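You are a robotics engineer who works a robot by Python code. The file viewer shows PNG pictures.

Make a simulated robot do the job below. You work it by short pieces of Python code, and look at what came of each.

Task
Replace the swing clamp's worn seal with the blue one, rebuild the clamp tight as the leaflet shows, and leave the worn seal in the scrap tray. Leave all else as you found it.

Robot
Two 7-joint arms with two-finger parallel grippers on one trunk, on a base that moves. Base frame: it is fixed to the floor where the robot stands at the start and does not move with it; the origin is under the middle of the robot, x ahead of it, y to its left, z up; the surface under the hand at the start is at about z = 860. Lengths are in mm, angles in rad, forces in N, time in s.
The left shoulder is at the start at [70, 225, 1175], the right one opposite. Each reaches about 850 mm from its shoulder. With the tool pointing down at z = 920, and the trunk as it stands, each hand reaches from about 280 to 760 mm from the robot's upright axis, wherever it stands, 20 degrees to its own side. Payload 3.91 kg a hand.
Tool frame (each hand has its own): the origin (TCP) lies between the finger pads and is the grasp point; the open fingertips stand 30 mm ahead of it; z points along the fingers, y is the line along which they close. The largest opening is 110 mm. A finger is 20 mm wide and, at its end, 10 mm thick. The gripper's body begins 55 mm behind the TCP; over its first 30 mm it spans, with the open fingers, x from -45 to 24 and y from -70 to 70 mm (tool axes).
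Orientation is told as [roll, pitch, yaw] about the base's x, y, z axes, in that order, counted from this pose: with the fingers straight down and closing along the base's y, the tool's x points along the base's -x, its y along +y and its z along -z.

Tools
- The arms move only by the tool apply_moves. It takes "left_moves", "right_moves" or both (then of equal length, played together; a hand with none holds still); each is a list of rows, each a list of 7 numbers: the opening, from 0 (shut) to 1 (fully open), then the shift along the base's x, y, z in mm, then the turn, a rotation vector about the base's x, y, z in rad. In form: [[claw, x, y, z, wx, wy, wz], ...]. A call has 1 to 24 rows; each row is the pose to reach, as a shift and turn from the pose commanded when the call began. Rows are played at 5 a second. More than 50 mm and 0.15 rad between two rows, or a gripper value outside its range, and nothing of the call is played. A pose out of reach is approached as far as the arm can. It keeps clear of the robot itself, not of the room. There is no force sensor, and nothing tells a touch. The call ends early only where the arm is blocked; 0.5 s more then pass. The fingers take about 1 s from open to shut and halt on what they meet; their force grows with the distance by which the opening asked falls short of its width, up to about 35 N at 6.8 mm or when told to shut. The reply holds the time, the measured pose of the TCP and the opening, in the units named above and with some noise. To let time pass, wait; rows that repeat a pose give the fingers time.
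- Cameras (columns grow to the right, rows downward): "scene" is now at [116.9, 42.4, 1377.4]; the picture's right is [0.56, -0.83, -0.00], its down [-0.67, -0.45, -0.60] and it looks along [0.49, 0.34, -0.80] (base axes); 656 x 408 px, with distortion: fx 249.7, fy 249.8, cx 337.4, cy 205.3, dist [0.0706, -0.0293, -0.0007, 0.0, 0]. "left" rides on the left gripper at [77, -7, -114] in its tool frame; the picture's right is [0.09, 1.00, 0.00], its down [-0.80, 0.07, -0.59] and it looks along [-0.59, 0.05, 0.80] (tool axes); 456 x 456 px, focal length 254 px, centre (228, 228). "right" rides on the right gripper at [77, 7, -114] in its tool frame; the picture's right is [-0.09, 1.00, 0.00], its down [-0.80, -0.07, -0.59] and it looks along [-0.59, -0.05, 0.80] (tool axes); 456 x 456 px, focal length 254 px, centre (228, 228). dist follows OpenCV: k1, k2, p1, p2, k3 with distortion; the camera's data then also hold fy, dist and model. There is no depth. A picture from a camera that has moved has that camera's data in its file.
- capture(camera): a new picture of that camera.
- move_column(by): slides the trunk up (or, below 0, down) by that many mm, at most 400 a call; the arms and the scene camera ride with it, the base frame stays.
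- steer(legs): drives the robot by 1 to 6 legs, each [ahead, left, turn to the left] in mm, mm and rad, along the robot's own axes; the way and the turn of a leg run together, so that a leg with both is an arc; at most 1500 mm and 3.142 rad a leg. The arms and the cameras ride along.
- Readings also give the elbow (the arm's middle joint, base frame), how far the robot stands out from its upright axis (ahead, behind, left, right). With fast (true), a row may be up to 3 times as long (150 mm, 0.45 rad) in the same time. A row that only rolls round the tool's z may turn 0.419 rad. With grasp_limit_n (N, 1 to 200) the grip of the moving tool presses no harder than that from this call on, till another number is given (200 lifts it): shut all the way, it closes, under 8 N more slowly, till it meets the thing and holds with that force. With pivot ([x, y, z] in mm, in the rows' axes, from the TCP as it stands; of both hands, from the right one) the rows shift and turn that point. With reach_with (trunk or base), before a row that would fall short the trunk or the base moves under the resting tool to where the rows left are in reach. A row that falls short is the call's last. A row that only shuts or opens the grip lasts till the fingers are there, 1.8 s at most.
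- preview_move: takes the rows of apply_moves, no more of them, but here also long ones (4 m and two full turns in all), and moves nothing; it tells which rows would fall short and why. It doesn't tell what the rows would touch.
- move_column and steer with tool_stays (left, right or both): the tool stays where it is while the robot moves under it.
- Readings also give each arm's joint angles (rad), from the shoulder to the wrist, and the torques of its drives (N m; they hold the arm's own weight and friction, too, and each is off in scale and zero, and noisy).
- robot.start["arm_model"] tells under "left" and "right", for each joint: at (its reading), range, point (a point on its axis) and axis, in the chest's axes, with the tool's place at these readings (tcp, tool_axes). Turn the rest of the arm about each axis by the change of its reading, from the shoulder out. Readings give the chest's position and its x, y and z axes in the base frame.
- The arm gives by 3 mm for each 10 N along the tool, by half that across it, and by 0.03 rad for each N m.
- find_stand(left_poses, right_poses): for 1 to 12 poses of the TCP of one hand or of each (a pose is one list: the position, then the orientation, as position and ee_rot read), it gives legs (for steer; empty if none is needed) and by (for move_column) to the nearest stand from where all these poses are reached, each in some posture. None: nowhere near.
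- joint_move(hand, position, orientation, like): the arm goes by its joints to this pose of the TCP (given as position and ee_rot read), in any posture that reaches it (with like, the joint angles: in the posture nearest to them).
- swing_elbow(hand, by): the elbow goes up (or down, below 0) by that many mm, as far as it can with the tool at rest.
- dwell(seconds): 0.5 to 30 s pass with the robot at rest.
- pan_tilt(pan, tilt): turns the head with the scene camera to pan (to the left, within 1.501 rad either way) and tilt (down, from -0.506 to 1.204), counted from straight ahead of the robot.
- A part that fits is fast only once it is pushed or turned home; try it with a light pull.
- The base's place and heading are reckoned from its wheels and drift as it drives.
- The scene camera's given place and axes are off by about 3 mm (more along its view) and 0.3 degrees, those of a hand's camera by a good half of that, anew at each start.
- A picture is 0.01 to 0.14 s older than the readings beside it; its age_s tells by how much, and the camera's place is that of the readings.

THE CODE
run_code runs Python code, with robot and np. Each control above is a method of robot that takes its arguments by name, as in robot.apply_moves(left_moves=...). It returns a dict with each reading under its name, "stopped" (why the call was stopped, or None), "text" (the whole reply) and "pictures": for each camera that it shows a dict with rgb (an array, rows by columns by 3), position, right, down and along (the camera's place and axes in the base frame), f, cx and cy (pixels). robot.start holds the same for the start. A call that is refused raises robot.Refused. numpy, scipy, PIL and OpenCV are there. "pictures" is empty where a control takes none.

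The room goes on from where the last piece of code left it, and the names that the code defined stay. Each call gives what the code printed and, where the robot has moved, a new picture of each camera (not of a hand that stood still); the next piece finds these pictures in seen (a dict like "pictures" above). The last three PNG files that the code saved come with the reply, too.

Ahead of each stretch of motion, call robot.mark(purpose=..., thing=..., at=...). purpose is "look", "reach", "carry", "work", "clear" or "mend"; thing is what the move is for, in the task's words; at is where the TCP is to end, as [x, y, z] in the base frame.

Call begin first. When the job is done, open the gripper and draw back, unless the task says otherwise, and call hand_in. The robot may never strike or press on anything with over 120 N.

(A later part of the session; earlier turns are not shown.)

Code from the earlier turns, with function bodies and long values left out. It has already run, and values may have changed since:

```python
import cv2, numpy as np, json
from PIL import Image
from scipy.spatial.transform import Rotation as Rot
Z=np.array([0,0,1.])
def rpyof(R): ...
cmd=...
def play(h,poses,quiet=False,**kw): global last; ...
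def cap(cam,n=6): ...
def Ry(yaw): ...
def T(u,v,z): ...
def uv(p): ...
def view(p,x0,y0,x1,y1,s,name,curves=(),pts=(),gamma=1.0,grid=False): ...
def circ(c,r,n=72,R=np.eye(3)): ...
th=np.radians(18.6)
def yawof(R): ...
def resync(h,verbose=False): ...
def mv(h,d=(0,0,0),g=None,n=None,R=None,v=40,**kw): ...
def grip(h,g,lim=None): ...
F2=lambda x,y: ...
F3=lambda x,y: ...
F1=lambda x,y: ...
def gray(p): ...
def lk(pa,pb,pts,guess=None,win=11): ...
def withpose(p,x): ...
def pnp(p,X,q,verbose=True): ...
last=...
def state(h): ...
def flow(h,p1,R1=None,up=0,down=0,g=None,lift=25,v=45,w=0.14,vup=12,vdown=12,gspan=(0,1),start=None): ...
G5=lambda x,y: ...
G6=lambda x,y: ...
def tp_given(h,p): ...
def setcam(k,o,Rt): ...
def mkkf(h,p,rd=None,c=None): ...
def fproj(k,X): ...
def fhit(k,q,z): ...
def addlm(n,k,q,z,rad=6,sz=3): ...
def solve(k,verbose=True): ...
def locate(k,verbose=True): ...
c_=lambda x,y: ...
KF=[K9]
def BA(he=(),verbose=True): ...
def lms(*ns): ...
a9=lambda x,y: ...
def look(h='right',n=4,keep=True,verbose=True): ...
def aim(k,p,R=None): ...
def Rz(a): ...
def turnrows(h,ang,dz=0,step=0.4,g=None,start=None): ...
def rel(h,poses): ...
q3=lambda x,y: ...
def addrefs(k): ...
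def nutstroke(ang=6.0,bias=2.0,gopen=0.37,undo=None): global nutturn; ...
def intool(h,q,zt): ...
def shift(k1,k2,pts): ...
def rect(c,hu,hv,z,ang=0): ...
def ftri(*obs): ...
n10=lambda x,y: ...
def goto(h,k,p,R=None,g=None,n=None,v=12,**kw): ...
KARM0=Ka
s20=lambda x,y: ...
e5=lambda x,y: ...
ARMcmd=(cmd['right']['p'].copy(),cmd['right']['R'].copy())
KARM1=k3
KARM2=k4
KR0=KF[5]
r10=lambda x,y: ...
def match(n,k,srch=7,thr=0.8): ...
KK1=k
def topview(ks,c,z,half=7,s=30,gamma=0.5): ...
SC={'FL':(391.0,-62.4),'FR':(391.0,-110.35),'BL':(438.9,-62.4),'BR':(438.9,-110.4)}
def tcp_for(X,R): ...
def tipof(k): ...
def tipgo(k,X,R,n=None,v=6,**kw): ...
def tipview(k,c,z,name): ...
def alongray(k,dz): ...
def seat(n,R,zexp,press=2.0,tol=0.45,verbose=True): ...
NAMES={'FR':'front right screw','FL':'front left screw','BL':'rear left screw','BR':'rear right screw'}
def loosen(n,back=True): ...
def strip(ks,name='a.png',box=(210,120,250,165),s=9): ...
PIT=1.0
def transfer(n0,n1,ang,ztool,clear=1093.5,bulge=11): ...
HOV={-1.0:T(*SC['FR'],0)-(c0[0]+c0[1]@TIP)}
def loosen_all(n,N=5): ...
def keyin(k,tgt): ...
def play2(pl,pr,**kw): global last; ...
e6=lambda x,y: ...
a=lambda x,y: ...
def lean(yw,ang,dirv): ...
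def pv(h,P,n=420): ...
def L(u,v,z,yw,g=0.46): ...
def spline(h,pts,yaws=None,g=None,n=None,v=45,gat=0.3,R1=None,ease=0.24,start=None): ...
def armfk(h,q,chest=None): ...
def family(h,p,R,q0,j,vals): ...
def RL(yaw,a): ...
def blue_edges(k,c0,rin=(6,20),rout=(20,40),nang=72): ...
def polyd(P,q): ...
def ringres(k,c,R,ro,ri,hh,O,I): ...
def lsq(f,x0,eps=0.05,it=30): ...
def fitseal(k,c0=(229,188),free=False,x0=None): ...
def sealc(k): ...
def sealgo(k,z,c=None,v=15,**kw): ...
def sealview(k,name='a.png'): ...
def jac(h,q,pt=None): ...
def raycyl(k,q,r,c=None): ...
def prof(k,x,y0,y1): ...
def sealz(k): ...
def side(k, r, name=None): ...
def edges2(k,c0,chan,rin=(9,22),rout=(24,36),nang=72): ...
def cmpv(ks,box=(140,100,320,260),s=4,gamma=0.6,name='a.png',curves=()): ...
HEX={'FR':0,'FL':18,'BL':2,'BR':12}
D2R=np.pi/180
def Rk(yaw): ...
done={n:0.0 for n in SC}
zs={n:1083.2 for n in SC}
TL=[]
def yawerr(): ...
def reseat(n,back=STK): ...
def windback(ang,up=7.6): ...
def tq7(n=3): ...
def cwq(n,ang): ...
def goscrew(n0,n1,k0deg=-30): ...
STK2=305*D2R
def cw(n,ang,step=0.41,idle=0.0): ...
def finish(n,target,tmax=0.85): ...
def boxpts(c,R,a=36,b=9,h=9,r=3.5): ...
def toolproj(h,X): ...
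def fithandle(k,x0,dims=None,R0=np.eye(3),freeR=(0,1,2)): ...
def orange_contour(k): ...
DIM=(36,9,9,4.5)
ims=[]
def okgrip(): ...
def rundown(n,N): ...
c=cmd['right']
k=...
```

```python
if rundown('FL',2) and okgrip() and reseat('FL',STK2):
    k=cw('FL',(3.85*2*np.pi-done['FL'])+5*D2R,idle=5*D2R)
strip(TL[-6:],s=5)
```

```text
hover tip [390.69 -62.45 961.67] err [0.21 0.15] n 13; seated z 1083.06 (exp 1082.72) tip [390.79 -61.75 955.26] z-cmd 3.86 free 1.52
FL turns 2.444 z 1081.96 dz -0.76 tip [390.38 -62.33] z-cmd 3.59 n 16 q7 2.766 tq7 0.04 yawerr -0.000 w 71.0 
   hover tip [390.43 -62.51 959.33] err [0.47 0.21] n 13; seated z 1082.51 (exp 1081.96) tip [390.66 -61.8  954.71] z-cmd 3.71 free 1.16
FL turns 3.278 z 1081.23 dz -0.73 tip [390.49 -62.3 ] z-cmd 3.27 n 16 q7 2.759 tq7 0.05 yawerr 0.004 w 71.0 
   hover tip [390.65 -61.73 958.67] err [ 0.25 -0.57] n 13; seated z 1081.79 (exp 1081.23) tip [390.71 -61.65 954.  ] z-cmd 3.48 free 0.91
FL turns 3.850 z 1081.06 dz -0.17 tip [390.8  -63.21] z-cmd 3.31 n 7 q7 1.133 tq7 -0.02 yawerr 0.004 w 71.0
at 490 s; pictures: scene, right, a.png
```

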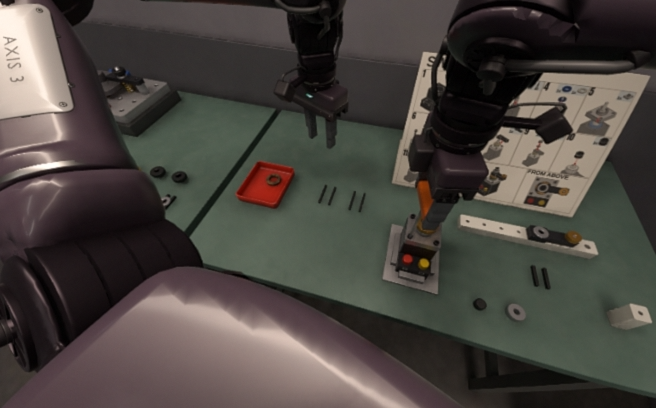

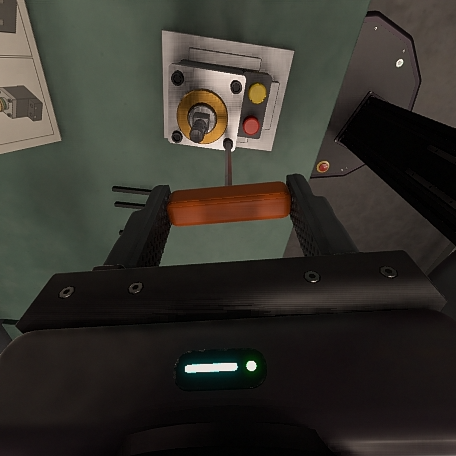

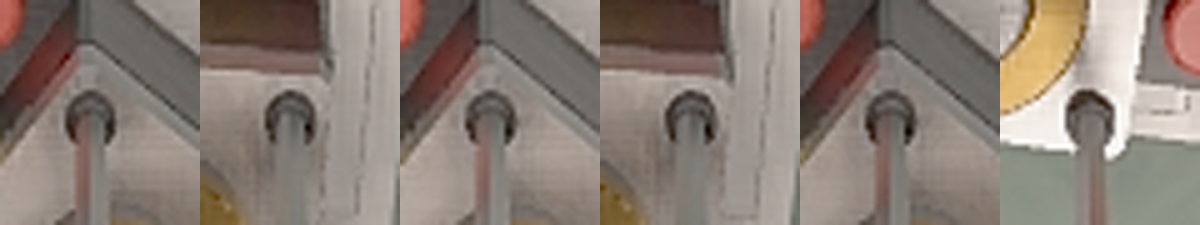

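```python
def cws(n,ang):
    c=cmd['right'];ax=-c['R'][:,2]
    if ang<=0.13: fr=[ang]
    elif ang<=0.45: fr=[ang-0.07,ang]
    else:
        m=int(np.ceil((ang-0.22)/0.4));fr=[(ang-0.22)*(i+1)/m for i in range(m)]+[ang-0.06,ang]
    rows=[(c['p']-Z*a*PIT/2/np.pi,Rot.from_rotvec(-ax*a).as_matrix()@c['R'],0.0) for a in fr]
    r=play('right',rows,quiet=True);done[n]+=ang;t7=last['right_joint torques'][6]
    print('  turns %.3f tq7 %.2f yawerr %.3f w %.1f q7 %.3f phase %.0f'%(done[n]/2/np.pi,t7,yawerr(),last['right_gripper_width'],last['right_joint angles'][6],((rpyof(cmd['right']['R'])[2]-th)/D2R-30)%60),r['stopped'] or '')
    return t7
t7=cws('FL',0.13)
while t7<0.085 and last['right_joint angles'][6]<2.35 and okgrip():
    t7=cws('FL',0.5)
```

```text
turns 3.871 tq7 -0.03 yawerr -0.001 w 71.0 q7 1.290 phase 5 
  turns 3.950 tq7 0.05 yawerr 0.000 w 71.0 q7 1.773 phase 36 
  turns 4.030 tq7 0.08 yawerr 0.007 w 71.0 q7 2.267 phase 7 
  turns 4.109 tq7 0.17 yawerr 0.009 w 71.0 q7 2.758 phase 39
at 493 s; pictures: scene, right
```

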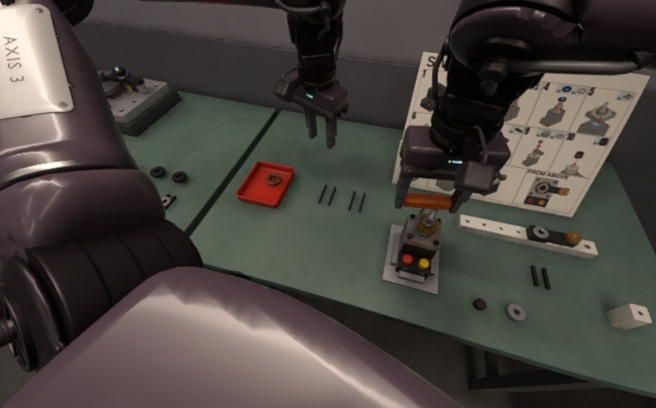

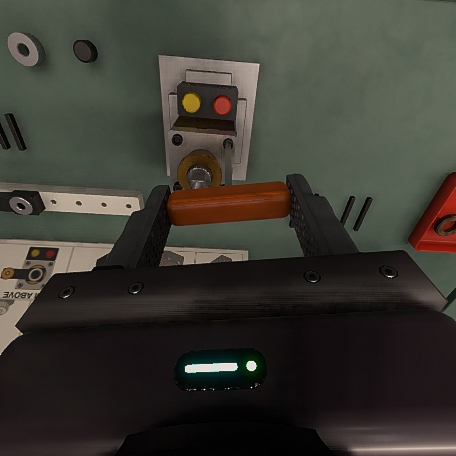

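```python
k=look(keep=False,n=3);zs['FL']=k['o'][2]
def tighten_end(n,t7,first=None):
    for i in range(30):
        if t7>0.8 or not okgrip() or last['right_joint angles'][6]>2.8: break
        a=first if (i==0 and first) else (0.45 if t7<0.3 else 0.3 if t7<0.42 else 0.15 if t7<0.52 else 0.075)
        t7=cws(n,a)
    return t7
if reseat('FL',STK2):
    done['FL']-=5*D2R
    t7=tighten_end('FL',0.17,first=0.35)
    k=look(keep=False);TL.append(k)
strip(TL[-2:],s=9)
```

```text
pose [ 390.69  -63.16 1080.57] rpy [0.0033, -0.0013, 0.4852] n 16 med 0.16 sd [0.31 0.25 0.24] bad ['pBL'] true-cmd [ 0.73 -2.02  3.08]
   hover tip [390.28 -63.74 957.63] err [0.62 1.44] n 13;   hover tip [391.21 -62.18 957.98] err [-0.31 -0.12] n 13; seated z 1080.96 (exp 1080.57) tip [390.81 -61.79 953.16] z-cmd 3.08 free 0.70
  turns 4.151 tq7 0.17 yawerr 0.009 w 71.0 q7 -1.981 phase 24 
  turns 4.223 tq7 0.25 yawerr 0.010 w 71.0 q7 -1.593 phase 58 
  turns 4.294 tq7 0.32 yawerr 0.012 w 71.0 q7 -1.204 phase 32 
  turns 4.342 tq7 0.40 yawerr 0.012 w 71.0 q7 -0.939 phase 15 
  turns 4.390 tq7 0.43 yawerr 0.016 w 71.0 q7 -0.674 phase 58 
  turns 4.414 tq7 0.48 yawerr 0.020 w 71.0 q7 -0.541 phase 49 
  turns 4.438 tq7 0.51 yawerr 0.019 w 71.0 q7 -0.408 phase 40 
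  turns 4.462 tq7 0.52 yawerr 0.018 w 71.0 q7 -0.260 phase 32 
  turns 4.474 tq7 0.55 yawerr 0.022 w 71.0 q7 -0.195 phase 28 
  turns 4.485 tq7 0.57 yawerr 0.016 w 71.0 q7 -0.096 phase 23 
  turns 4.497 tq7 0.57 yawerr 0.017 w 71.0 q7 -0.031 phase 19 
  turns 4.509 tq7 0.62 yawerr 0.026 w 71.0 q7 0.030 phase 15 
  turns 4.521 tq7 0.70 yawerr 0.026 w 71.0 q7 0.103 phase 10 
  turns 4.533 tq7 1.64 yawerr 0.059 w 71.2 q7 0.159 phase 6 
  pose [ 391.06  -61.65 1080.83] rpy [0.0009, 0.005, 3.1084] n 7 med 0.12 sd [0.39 0.37 0.28] bad [] true-cmd [ 0.79 -1.84  3.39]
at 507 s; pictures: scene, right, a.png
```

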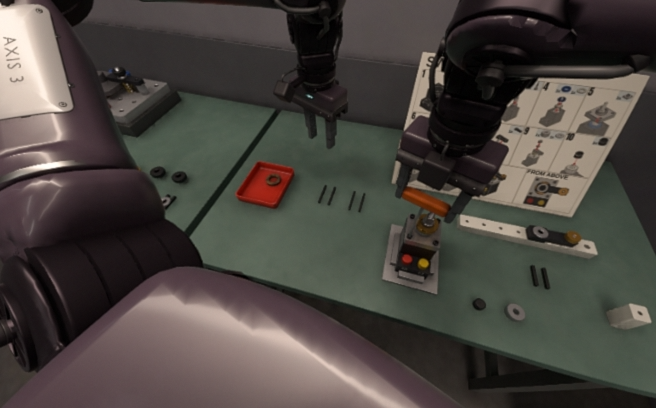

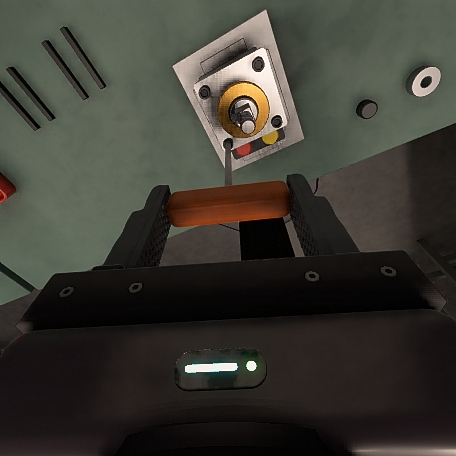

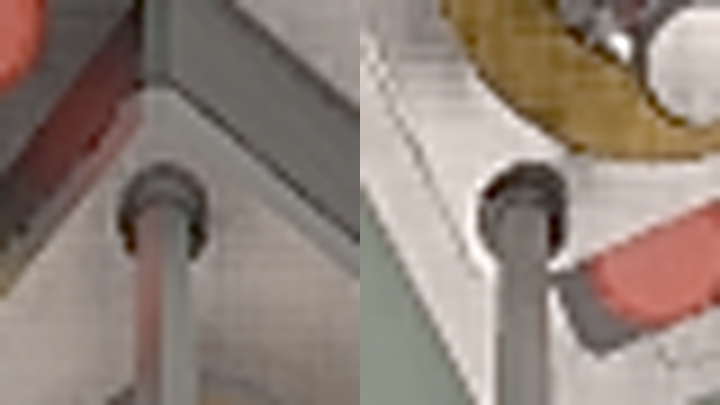

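```python
r=play('right',turnrows('right',0.12,dz=1.5,step=0.14),quiet=True)
k=look(keep=False,verbose=False)
x,e,(H_,R_),C_=fithandle(k,[0,0,19,0],dims=DIM,R0=Rot.from_rotvec([0,0,np.pi/2]).as_matrix(),freeR=(2,));print(x,x[3]/40/D2R,e,last['right_gripper_width'])
TW=1.5;zs['BR']=1084.2;HOV[1.0]=T(1.0,-1.8,0)
def goscrew(n0,n1,k0deg=-30,zt=1091.0,zhead=959.7,hexdeg=None):
    yw=th+(k0deg+(HEX[n1] if hexdeg is None else hexdeg)-TW)*D2R;ang=yw-rpyof(cmd['right']['R'])[2];ang=ang%(2*np.pi)
    print('turn',ang,'q7 ->',last['right_joint angles'][6]-ang)
    r=transfer(n0,n1,ang,zt,clear=1094.5);state('right')
    k=look(n=5);print(uv(tipof(k)))
    view(k,212,126,245,160,28,'a.png',curves=[circ(T(*SC[n1],zhead),4.7),circ(tipof(k),2.6)],gamma=0.5);return k
print(last['right_joint angles'][6],rpyof(cmd['right']['R'])[2])
c=cmd['right']
for kd in(-30,-90):
    yw=th+(kd+HEX['BR']-TW)*D2R;ang=(yw-rpyof(c['R'])[2])%(2*np.pi)
    rows=[(c['p']+(T(*SC['BR'],1091)-c['p'])*(i+1)/8,Rot.from_rotvec(Z*ang*(i+1)/8).as_matrix()@c['R'],0) for i in range(8)]
    print(kd,ang,pv('right',rows,200))
```

```text
[-0.32 -0.01 17.03 -1.43] -2.0469565966116066 0.2547202546448258 71.1
0.106 -3.1150640106917176
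-30 3.0993560474237687 every row is in reach
-90 2.052158496227171 every row is in reach
at 508 s; pictures: scene, right
```

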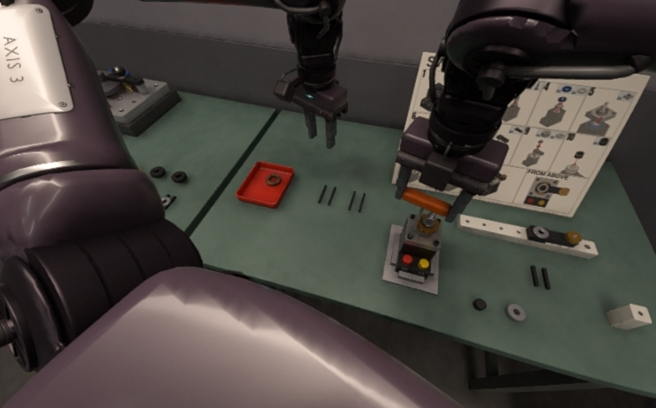

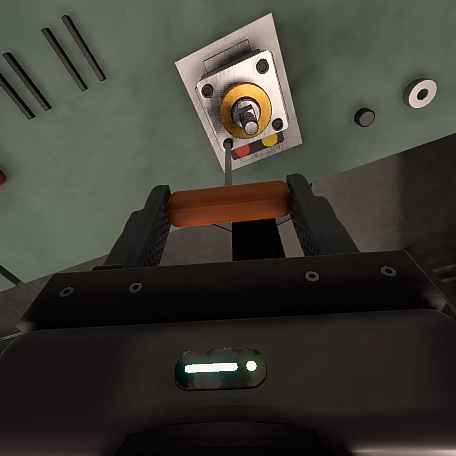

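```python
TW=2.0
k=goscrew('FL','BR',-30)
```

```text
turn 3.090629401163797 q7 -> -2.9846294011637973
right cmd [ 437.87 -109.06 1090.6 ] read-cmd [-0.14 -3.25 -0.8 ] cam-cmd [ 2.74 -4.32  1.36] rerr [0.004, -0.001, -0.002] [-0.002, -0.001, -0.002] w 71.1 
     tq [12.25, 5.37, 2.82, -7.53, 0.06, 0.12, -0.04] q [2.658, -0.056, -2.321, 1.663, -0.609, 1.009, -2.876]
  pose [ 439.2  -112.87 1090.84] rpy [0.0043, -0.0019, -0.0265] n 15 med 0.10 sd [0.35 0.26 0.18] bad ['pBR'] true-cmd [ 1.34 -3.81  0.24]
[ 439.56 -111.88  963.04]
at 510 s; pictures: scene, right, a.png
```

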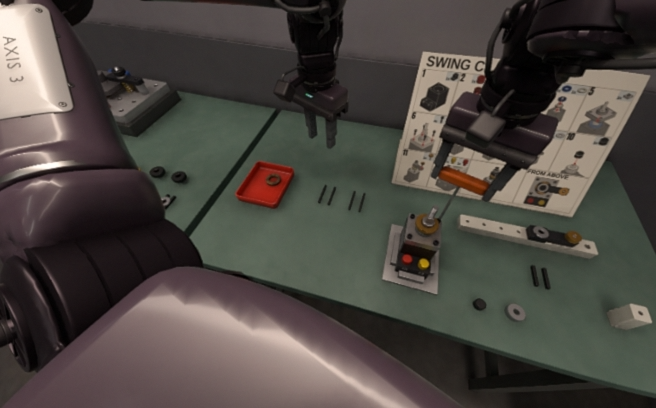

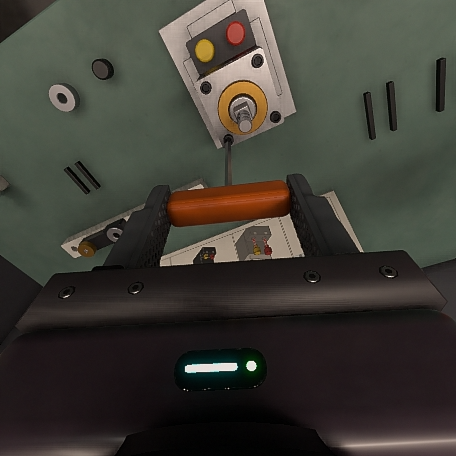

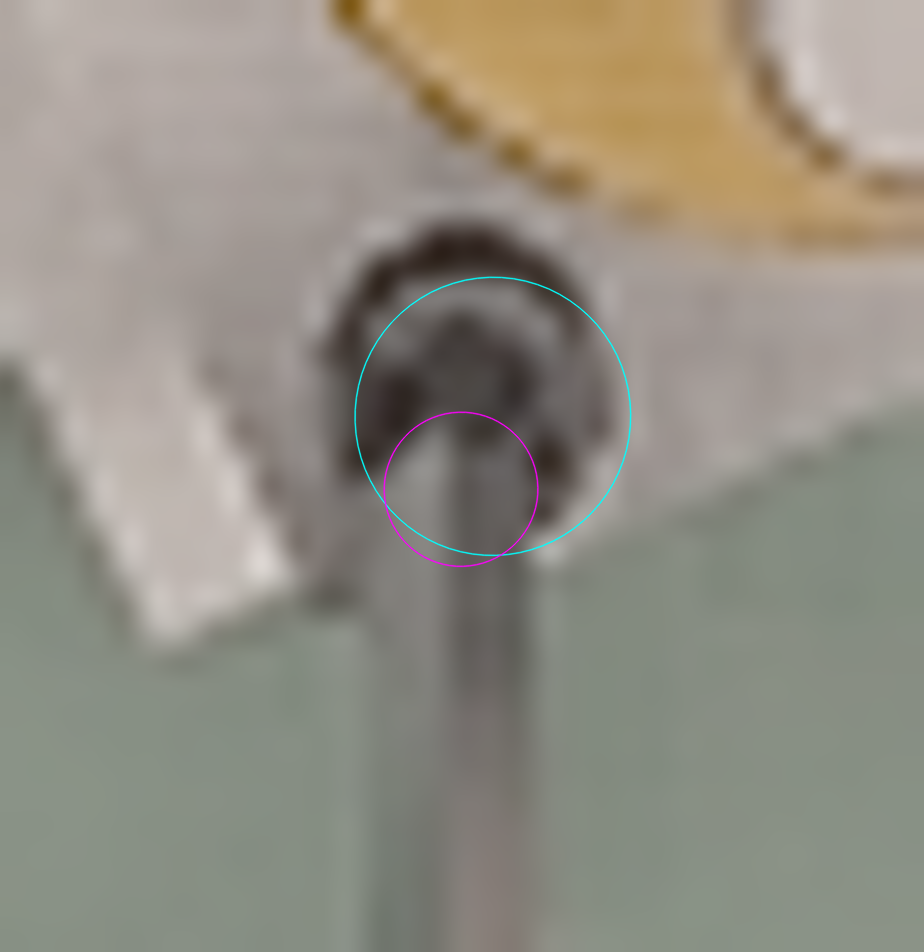

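```python
TIP=np.array([-0.1,0.2,127.8]);SC0=dict(SC);SC['BR']=(438.4,-111.1);zs['BR']=1084.1
if reseat('BR',back=0):
    k=cw('BR',330*D2R)
    SC['BR']=(438.7,-110.7)
strip(TL[-2:],s=9)
```

```text
hover tip [ 439.79 -112.27  963.04] err [-1.39  1.17] n 15;   hover tip [ 438.37 -109.81  963.61] err [ 0.03 -1.29] n 15; seated z 1084.19 (exp 1084.10) tip [ 438.04 -111.08  956.4 ] z-cmd 2.90 free 0.81
BR turns 0.917 z 1083.32 dz -0.78 tip [ 438.57 -111.32] z-cmd 2.94 n 20 q7 2.548 tq7 0.02 yawerr -0.006 w 71.1
at 515 s; pictures: scene, right, a.png
```

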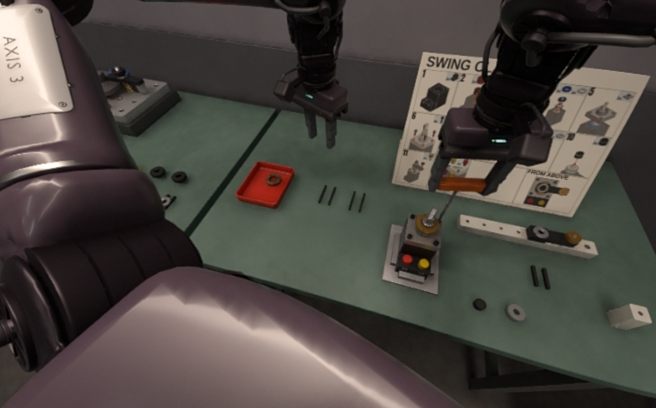

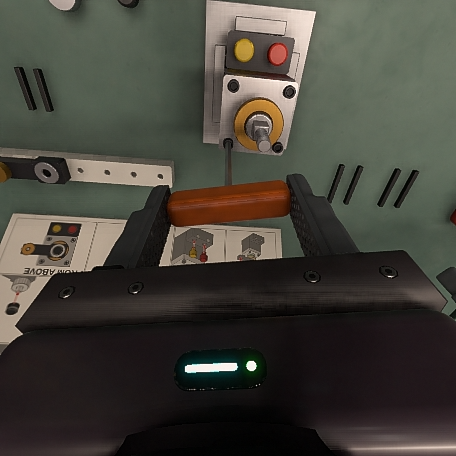

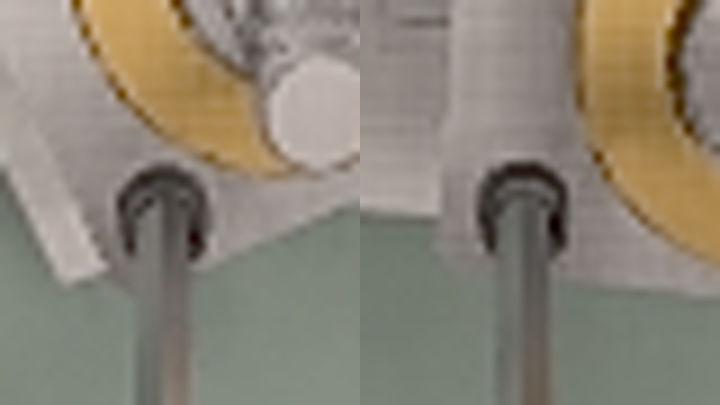

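```python
SC['BR']=(438.6,-110.9)
if rundown('BR',3) and okgrip() and reseat('BR',STK2):
    done['BR']-=5*D2R
    t7=cws('BR',3.86*2*np.pi-done['BR'])
    while t7<0.085 and last['right_joint angles'][6]<2.35 and okgrip():
        t7=cws('BR',0.5)
strip(TL[-6:],s=5)
```

```text
hover tip [ 437.83 -110.67  960.62] err [ 0.77 -0.23] n 12; seated z 1083.64 (exp 1083.32) tip [ 438.29 -111.32  955.84] z-cmd 2.77 free 0.45
BR turns 1.750 z 1082.54 dz -0.78 tip [ 438.63 -111.15] z-cmd 2.50 n 20 q7 2.55 tq7 0.05 yawerr -0.002 w 71.1 
   hover tip [ 437.62 -111.64  961.1 ] err [0.98 0.74] n 12; seated z 1082.87 (exp 1082.54) tip [ 438.49 -111.01  955.07] z-cmd 3.59 free 1.26
BR turns 2.583 z 1081.73 dz -0.81 tip [ 438.65 -111.16] z-cmd 3.28 n 20 q7 2.538 tq7 0.05 yawerr 0.005 w 71.1 
   hover tip [ 439.13 -110.32  959.5 ] err [-0.53 -0.58] n 12; seated z 1082.00 (exp 1081.73) tip [ 438.47 -111.36  954.2 ] z-cmd 3.52 free 1.25
BR turns 3.417 z 1080.89 dz -0.84 tip [ 438.69 -111.23] z-cmd 3.24 n 20 q7 2.524 tq7 0.06 yawerr 0.003 w 71.1 
   hover tip [ 438.1  -110.68  957.65] err [ 0.5  -0.22] n 12; seated z 1081.23 (exp 1080.89) tip [ 438.62 -111.32  953.43] z-cmd 2.55 free 0.20
  turns 3.860 tq7 -0.01 yawerr 0.000 w 71.0 q7 0.112 phase 0 
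  turns 3.940 tq7 0.07 yawerr 0.000 w 71.0 q7 0.593 phase 32 
  turns 4.019 tq7 0.10 yawerr 0.003 w 71.0 q7 1.101 phase 3
at 546 s; pictures: scene, right, a.png
```

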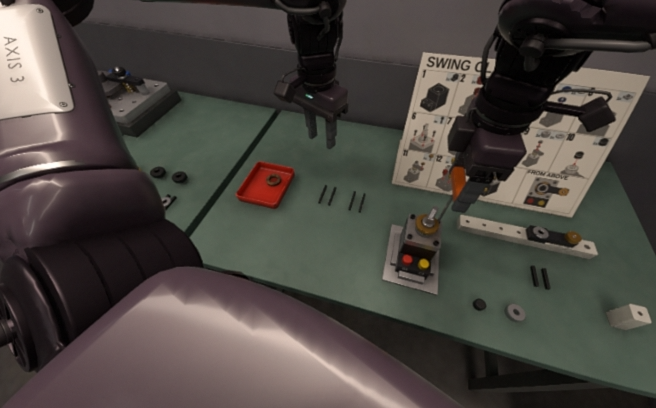

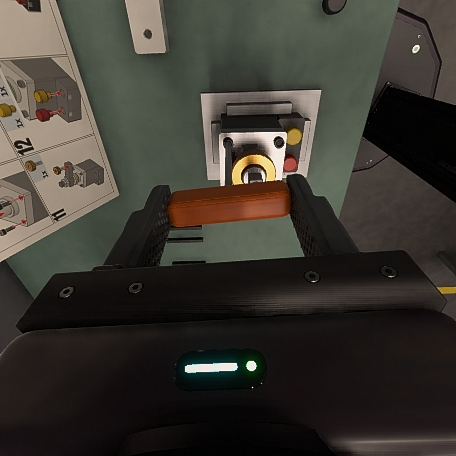

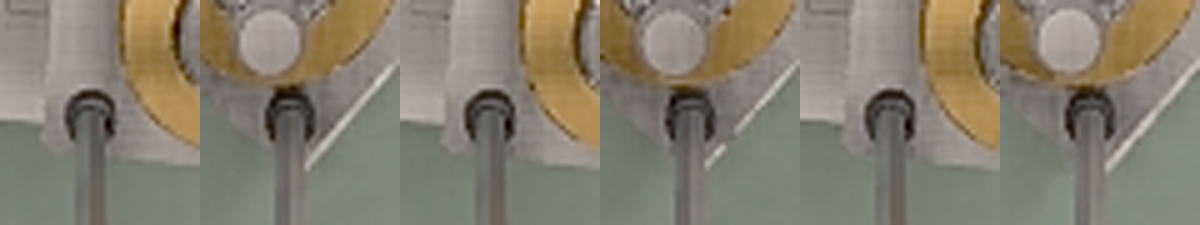

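```python
while t7<0.4 and last['right_joint angles'][6]<2.3 and okgrip():
    t7=cws('BR',0.5)
k=look(keep=False,n=3);zs['BR']=k['o'][2];SC['BR']=(438.6,-111.1)
def tighten_end(n,t7,first=None):
    for i in range(30):
        if t7>0.8 or not okgrip() or last['right_joint angles'][6]>2.8: break
        a=first if (i==0 and first) else (0.45 if t7<0.36 else 0.3 if t7<0.47 else 0.15 if t7<0.54 else 0.065)
        t7=cws(n,a)
    return t7
if t7<0.8 and okgrip() and reseat('BR',STK2):
    done['BR']-=5*D2R
    t7=tighten_end('BR',t7,first=0.45)
    k=look(keep=False);TL.append(k)
strip(TL[-2:],s=9)
```

```text
turns 4.099 tq7 0.05 yawerr 0.003 w 71.0 q7 1.597 phase 34 
  turns 4.178 tq7 0.23 yawerr 0.007 w 71.0 q7 2.087 phase 6 
  turns 4.258 tq7 0.31 yawerr 0.009 w 71.0 q7 2.576 phase 37 
  pose [ 438.37 -111.54 1080.34] rpy [0.0009, -0.0025, 0.4593] n 20 med 0.13 sd [0.33 0.21 0.15] bad ['h1'] true-cmd [ 0.16 -2.07  2.52]
   hover tip [ 439.06 -111.5   958.26] err [-0.46  0.4 ] n 10; seated z 1080.81 (exp 1080.34) tip [ 438.59 -111.4   953.01] z-cmd 3.10 free 0.63
  turns 4.316 tq7 0.39 yawerr 0.018 w 71.0 q7 -2.054 phase 16 
  turns 4.363 tq7 0.45 yawerr 0.014 w 71.0 q7 -1.805 phase 59 
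  turns 4.411 tq7 0.52 yawerr 0.020 w 71.0 q7 -1.555 phase 42 
  turns 4.435 tq7 0.57 yawerr 0.021 w 71.0 q7 -1.429 phase 33 
  turns 4.445 tq7 0.47 yawerr 0.018 w 71.0 q7 -1.374 phase 30 
  turns 4.469 tq7 0.61 yawerr 0.024 w 71.0 q7 -1.246 phase 21 
  turns 4.480 tq7 0.60 yawerr 0.023 w 71.0 q7 -1.189 phase 17 
  turns 4.490 tq7 0.61 yawerr 0.028 w 71.0 q7 -1.140 phase 14 
  turns 4.500 tq7 1.18 yawerr 0.040 w 71.0 q7 -1.087 phase 10 
  pose [ 438.4  -110.85 1080.65] rpy [-0.0008, 0.0013, -2.0819] n 14 med 0.29 sd [0.36 0.35 0.31] bad ['h5'] true-cmd [ 0.64 -1.77  3.2 ]
at 559 s; pictures: scene, right, a.png
```

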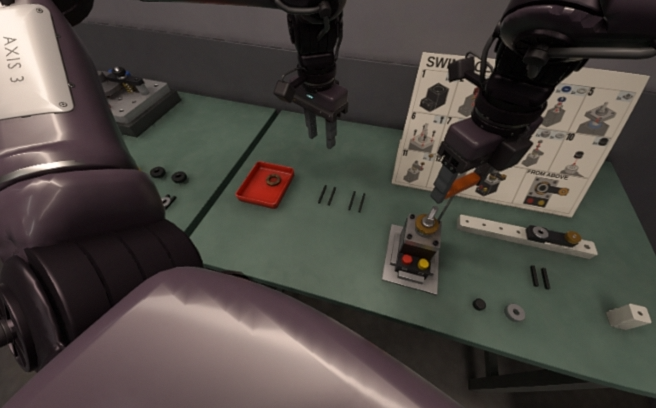

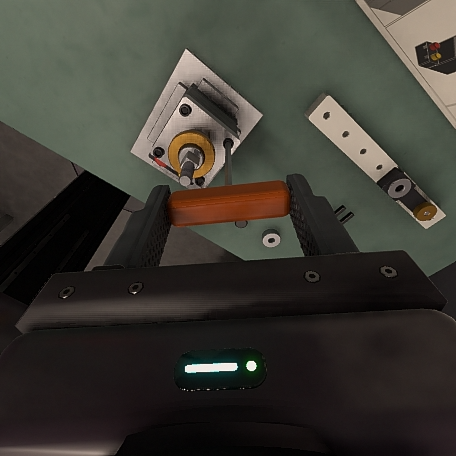

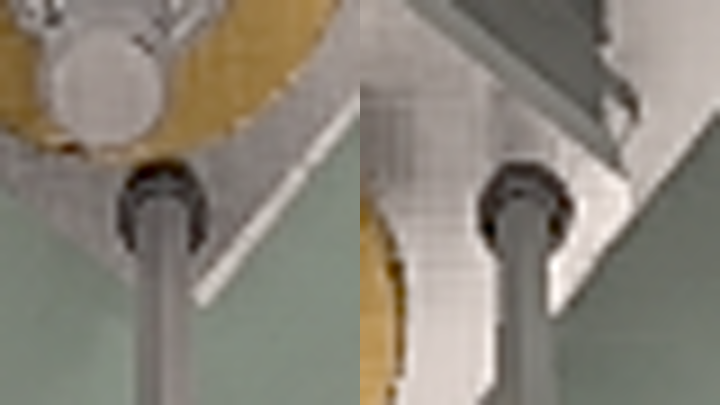

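```python
r=play('right',turnrows('right',0.11,dz=1.5,step=0.14),quiet=True)
k=look(keep=False,verbose=False)
x,e,(H_,R_),C_=fithandle(k,[0,0,19,0],dims=DIM,R0=Rot.from_rotvec([0,0,np.pi/2]).as_matrix(),freeR=(2,));print(x,x[3]/40/D2R,e,last['right_gripper_width'])
HOV[1.0]=T(0.6,-2.4,0)
k=goscrew('BR','BL',-30,zt=1086.5,zhead=955.5,hexdeg=1)
```

```text
[-0.29  0.   17.79 -1.06] -1.5133008717882945 0.12654244512853574 71.0
turn 1.7939038254791582 q7 -> -2.943903825479158
right cmd [ 438.06  -60.02 1086.1 ] read-cmd [ 1.19 -3.37  0.6 ] cam-cmd [ 2.4  -3.33  1.25] rerr [0.004, 0.0, 0.006] [-0.0, 0.002, 0.005] w 71.0 
     tq [11.58, 7.9, 2.65, -7.3, -0.04, -0.01, 0.04] q [2.651, -0.152, -2.271, 1.606, -0.555, 1.026, -2.573]
  pose [ 439.12  -63.39 1087.37] rpy [0.0037, 0.0016, -0.2102] n 17 med 0.17 sd [0.35 0.26 0.17] bad [] true-cmd [ 1.06 -3.37  1.27]
[439.38 -62.76 959.57]
at 562 s; pictures: scene, right, a.png
```

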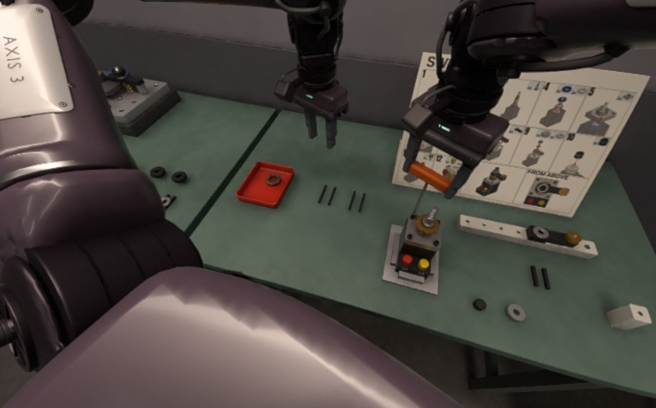

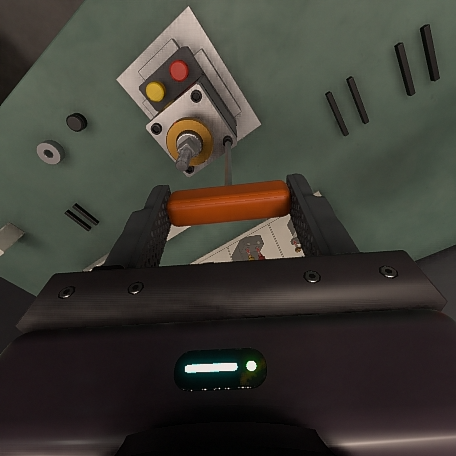

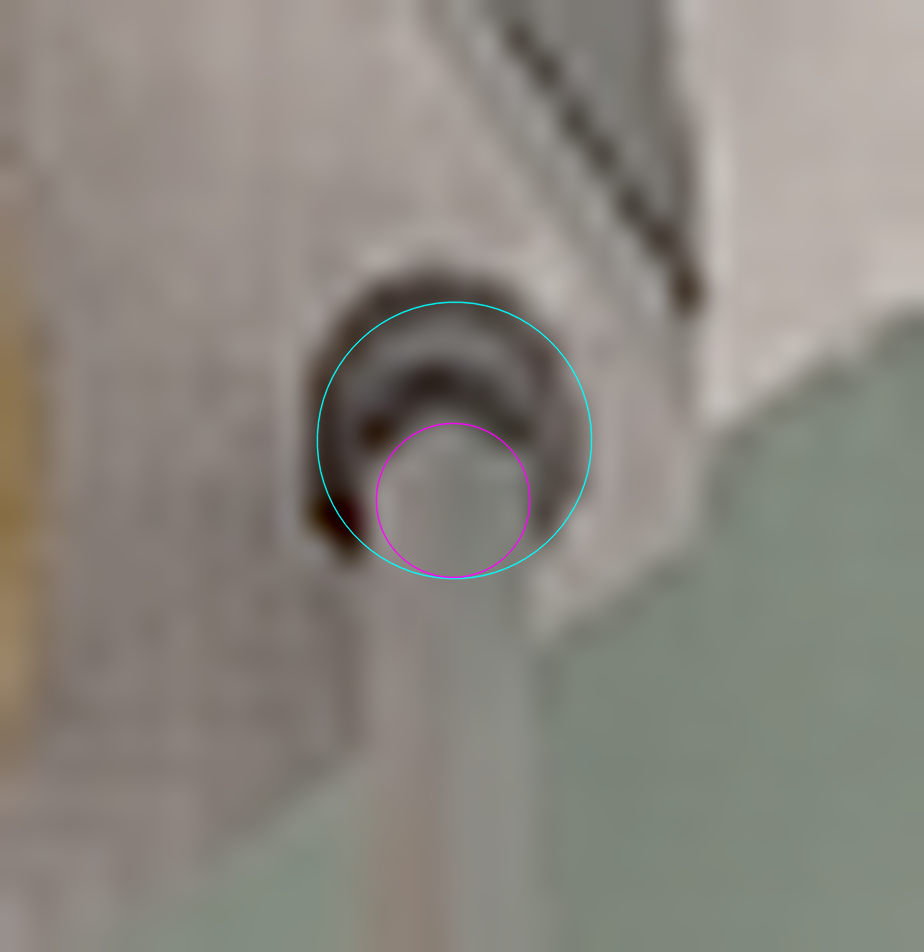

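```python
SC['BL']=(438.8,-62.55);zs['BL']=1080.2;done['BL']=4.0*2*np.pi
if reseat('BL',back=0):
    for i in range(6):
        t7=cws('BL',0.065)
        if t7>0.8 or not okgrip(): break
    k=look(keep=False);TL.append(k)
strip(TL[-2:],s=9)
```

```text
hover tip [439.38 -62.76 959.57] err [-0.58  0.21] n 17; seated z 1080.58 (exp 1080.20) tip [438.95 -62.96 952.78] z-cmd 3.65 free 1.27
  turns 4.010 tq7 0.07 yawerr 0.001 w 71.0 q7 -2.513 phase 55 
  turns 4.021 tq7 0.07 yawerr 0.007 w 71.0 q7 -2.464 phase 52 
  turns 4.031 tq7 0.71 yawerr 0.024 w 71.0 q7 -2.426 phase 48 
  turns 4.041 tq7 1.38 yawerr 0.057 w 71.4 q7 -2.400 phase 44 
  pose [ 438.35  -62.62 1080.38] rpy [0.0016, -0.0017, -0.4151] n 14 med 0.20 sd [0.34 0.27 0.23] bad [] true-cmd [ 0.87 -2.81  3.49]
at 565 s; pictures: scene, right, a.png
```

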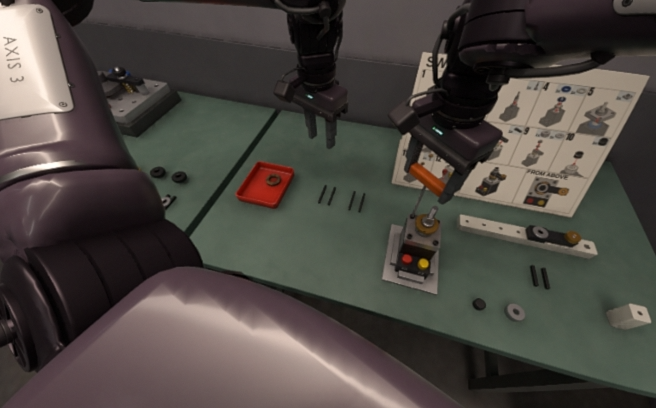

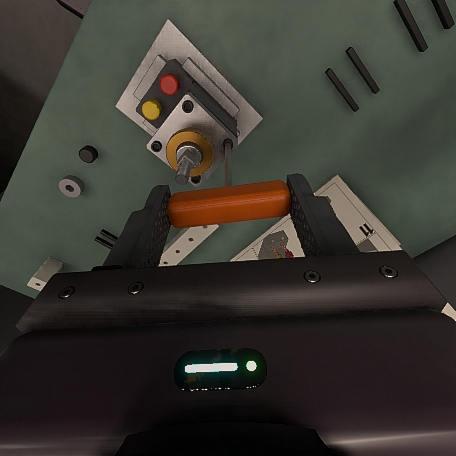

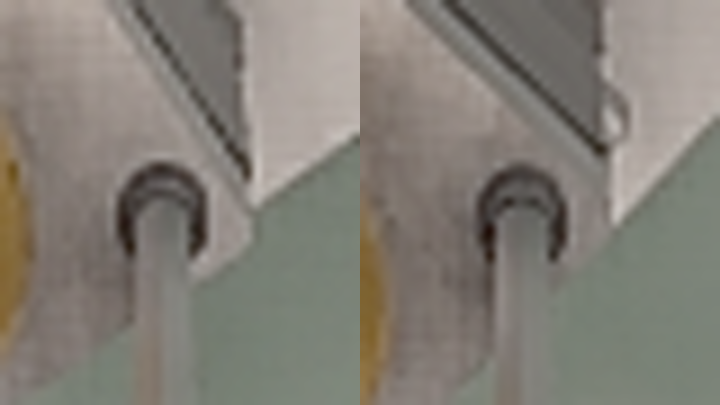

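```python
r=play('right',turnrows('right',0.12,dz=2.0,step=0.14),quiet=True)
c0=cmd['right'];tip0=c0['p']+c0['R']@TIP;Rs_=Ry(-2.816-2.5*D2R)
up=[(c0['p']+Z*8,c0['R'],0.0),(c0['p']+Z*20,c0['R'],0.0)]
st=dict(p=tip0+Z*20,R=c0['R'],g=0.0)
Pt=spline('right',[(452,-88,980),(447,-160,986),(412,-320,975),(378,-440,945),(373.6,-454.8,919)],R1=Rs_,start=st,v=38)
P=up+[(p-R@TIP,R,g) for p,R,g in Pt];t_=pv('right',P);print(t_,len(P))
if 'every row' in t_:
    robot.mark(purpose='carry',thing='hex key',at=T(375,-456,993).tolist())
    r=play('right',P,quiet=True,fast=True);state('right')
    k=look(keep=False,n=6);print(uv(tipof(k)))
    view(k,200,115,256,171,16,'a.png',gamma=0.6,curves=[circ(T(375.3,-456.2,910),4.5),circ(tipof(k),2.6)])
```

```text
every row is in reach 16
right cmd [ 373.71 -454.6  1046.8 ] read-cmd [ 1.36 -1.93  0.9 ] cam-cmd [ 0.1  -3.56  3.14] rerr [-0.002, 0.001, 0.002] [0.0, 0.004, 0.003] w 71.4 
     tq [13.25, -5.57, 7.03, -4.74, 0.09, 0.04, 0.04] q [2.501, 0.742, -2.471, 1.67, -1.335, 0.609, -1.157]
  pose [ 374.63 -456.8  1048.79] rpy [0.0016, -0.0034, -2.857] n 4 med 0.04 sd [0.3  0.3  0.52] bad [] true-cmd [ 0.92 -2.2   1.99]
[ 374.07 -457.19  920.99]
at 570 s; pictures: scene, right, a.png
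```

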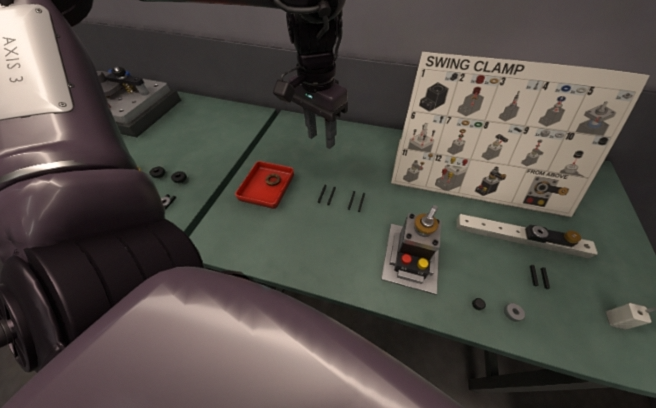

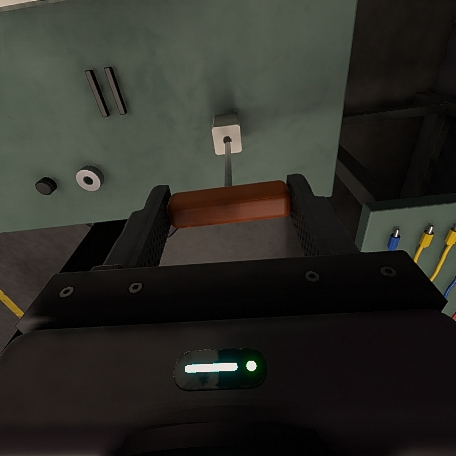

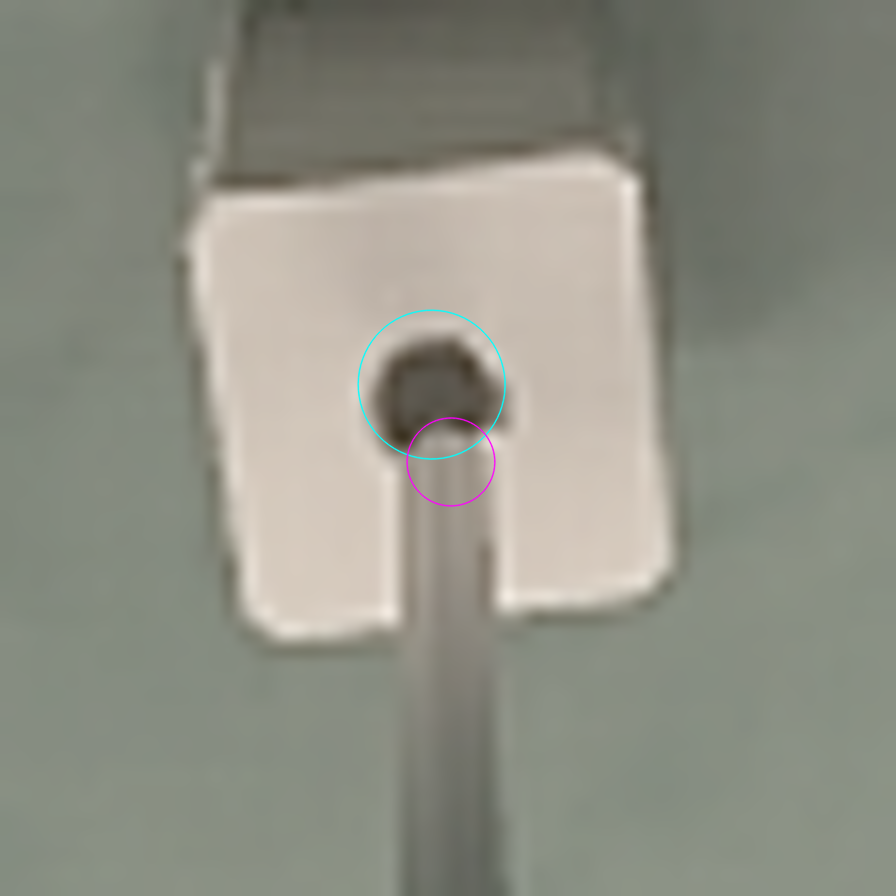

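```python
e=T(374.7,-456.3,0)-tipof(k);e[2]=0;c=cmd['right'];z0=tipof(k)[2]
play('right',[(c['p']+e+Z*(914-z0),c['R'],0),(c['p']+e+Z*(909-z0),c['R'],0),(c['p']+e+Z*(904-z0),c['R'],0)],quiet=True)
k=look(keep=False);print('tip',uv(tipof(k)))
if tipof(k)[2]<906:
    mv('right',(0,0,993.6-k['o'][2]),v=12);state('right');k=look(keep=False);print('tip',uv(tipof(k)))
    robot.mark(purpose='clear',thing='hex key',at=T(375,-456,1030).tolist())
    r=grip('right',0.84);k=look(keep=False)
    cmpv([KK1,k],box=(140,110,320,250),s=4)
Image.fromarray(KARM0['rgb']).resize((912,912),Image.BICUBIC).save('b.png')
for nm in('KARM0','KARM1','KARM2','KR0'):
    k_=globals()[nm];print(nm,uv(k_['o']),np.round(rpyof(k_['Rt']),4),uv(k_['cmd'][0]),np.round(rpyof(k_['cmd'][1]),3))
print(ARMcmd if not isinstance(ARMcmd,dict) else (uv(ARMcmd['p']),ARMcmd['g']))
ims=[cv2.resize(k_['rgb'][60:300,110:350],None,fx=3,fy=3,interpolation=cv2.INTER_CUBIC) for k_ in(KARM0,KARM1,KARM2,KR0)]
Image.fromarray((255*(np.vstack([np.hstack(ims[:2]),np.hstack(ims[2:])])/255.)**0.6).astype(np.uint8)).save('b.png')
```

```text
pose [ 375.08 -455.27 1030.93] rpy [0.0039, -0.003, -2.8569] n 4 med 0.07 sd [0.28 0.27 0.51] bad [] true-cmd [ 0.75 -1.56  1.11]
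tip [ 374.57 -455.95  903.13]
right cmd [ 374.34 -453.71  992.49] read-cmd [-0.28 -2.38  0.21] cam-cmd [-0.58 -2.21  1.54] rerr [-0.004, -0.001, 0.002] [-0.001, 0.0, 0.003] w 71.4 
     tq [13.87, -5.44, 7.27, -3.13, 0.13, 0.24, 0.05] q [2.377, 0.801, -2.436, 1.716, -1.269, 0.482, -1.105]
  pose [ 374.75 -455.41  993.36] rpy [0.0027, -0.001, -2.8558] n 4 med 0.10 sd [0.23 0.21 0.48] bad [] true-cmd [ 0.41 -1.69  0.88]
tip [ 374.5  -455.94  865.56]
  pose [ 374.95 -454.71  994.08] rpy [0.0039, -0.0025, -2.8553] n 4 med 0.11 sd [0.23 0.21 0.48] bad [] true-cmd [ 0.61 -1.    1.59]
KARM0 [ 415.33  -92.95 1014.49] [ 0.   -0.   -1.24] [ 414.86  -90.79 1013.94] [ 0.   -0.   -1.25]
KARM1 [ 513.28 -338.87  914.71] [ 0.   -0.01 -1.24] [ 513.19 -334.67  915.83] [ 0.   -0.   -1.25]
KARM2 [ 513.19 -336.62  914.62] [ 0.01 -0.   -1.24] [ 513.19 -334.67  915.83] [ 0.   -0.   -1.25]
Traceback (most recent call last):
  File "code178", line 11, in <module>
    k_=globals()[nm];print(nm,uv(k_['o']),np.round(rpyof(k_['Rt']),4),uv(k_['cmd'][0]),np.round(rpyof(k_['cmd'][1]),3))
                                                                         ~~~~~~~~~^^^
TypeError: 'NoneType' object is not subscriptable
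at 573 s; pictures: scene, right, a.png, b.png
```

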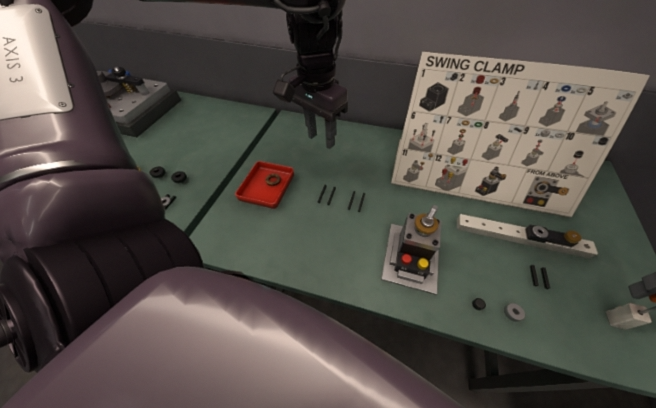

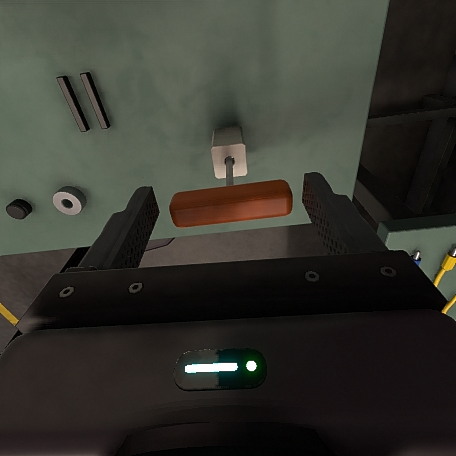

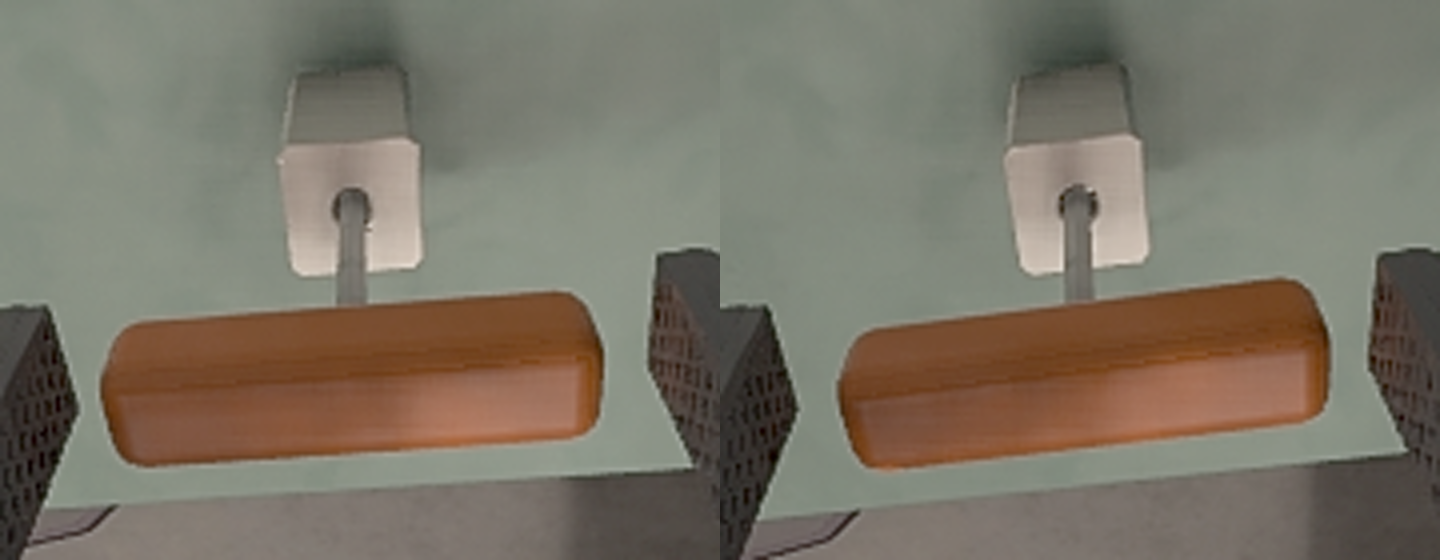

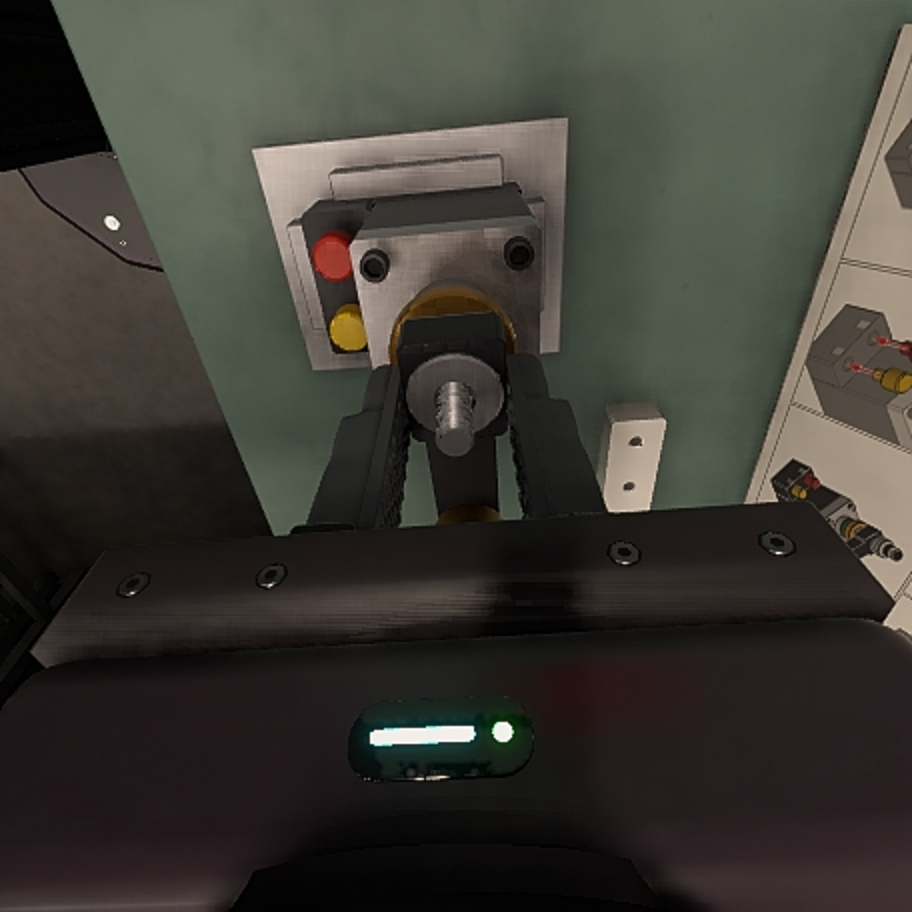

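```python
print(ARMcmd if not isinstance(ARMcmd,dict) else (uv(ARMcmd['p']),ARMcmd['g']))
ims=[cv2.resize(k_['rgb'][130:290,150:310],None,fx=4,fy=4,interpolation=cv2.INTER_CUBIC) for k_ in(KARM0,KARM1,KARM2)]
Image.fromarray((255*(np.hstack(ims)/255.)**0.55).astype(np.uint8)).save('a.png')
ps=cap('scene',8);view(ps,505,205,605,270,12,'b.png',gamma=0.7)
for i,k_ in enumerate(KF):
    if k_['h']=='right' and k_['cmd'] is not None and abs(rpyof(k_['Rt'])[2]+1.24)<0.1: print(i,np.round(uv(k_['o']),1),np.round(rpyof(k_['Rt']),3))
```

```text
(array([ 592.59, -155.57,  915.83]), array([[-0.32,  0.95,  0.  ],
       [ 0.95,  0.32, -0.  ],
       [-0.  ,  0.  , -1.  ]]))
11 [ 414.7  -87.9 1032.3] [ 0.    0.   -1.26]
13 [ 414.   -85.1 1055.3] [ 0.   -0.   -1.24]
14 [ 416.   -89.7 1026.7] [ 0.   -0.   -1.24]
15 [ 415.3  -93.  1014.5] [ 0.   -0.01 -1.24]
at 573 s; pictures: a.png, b.png
```

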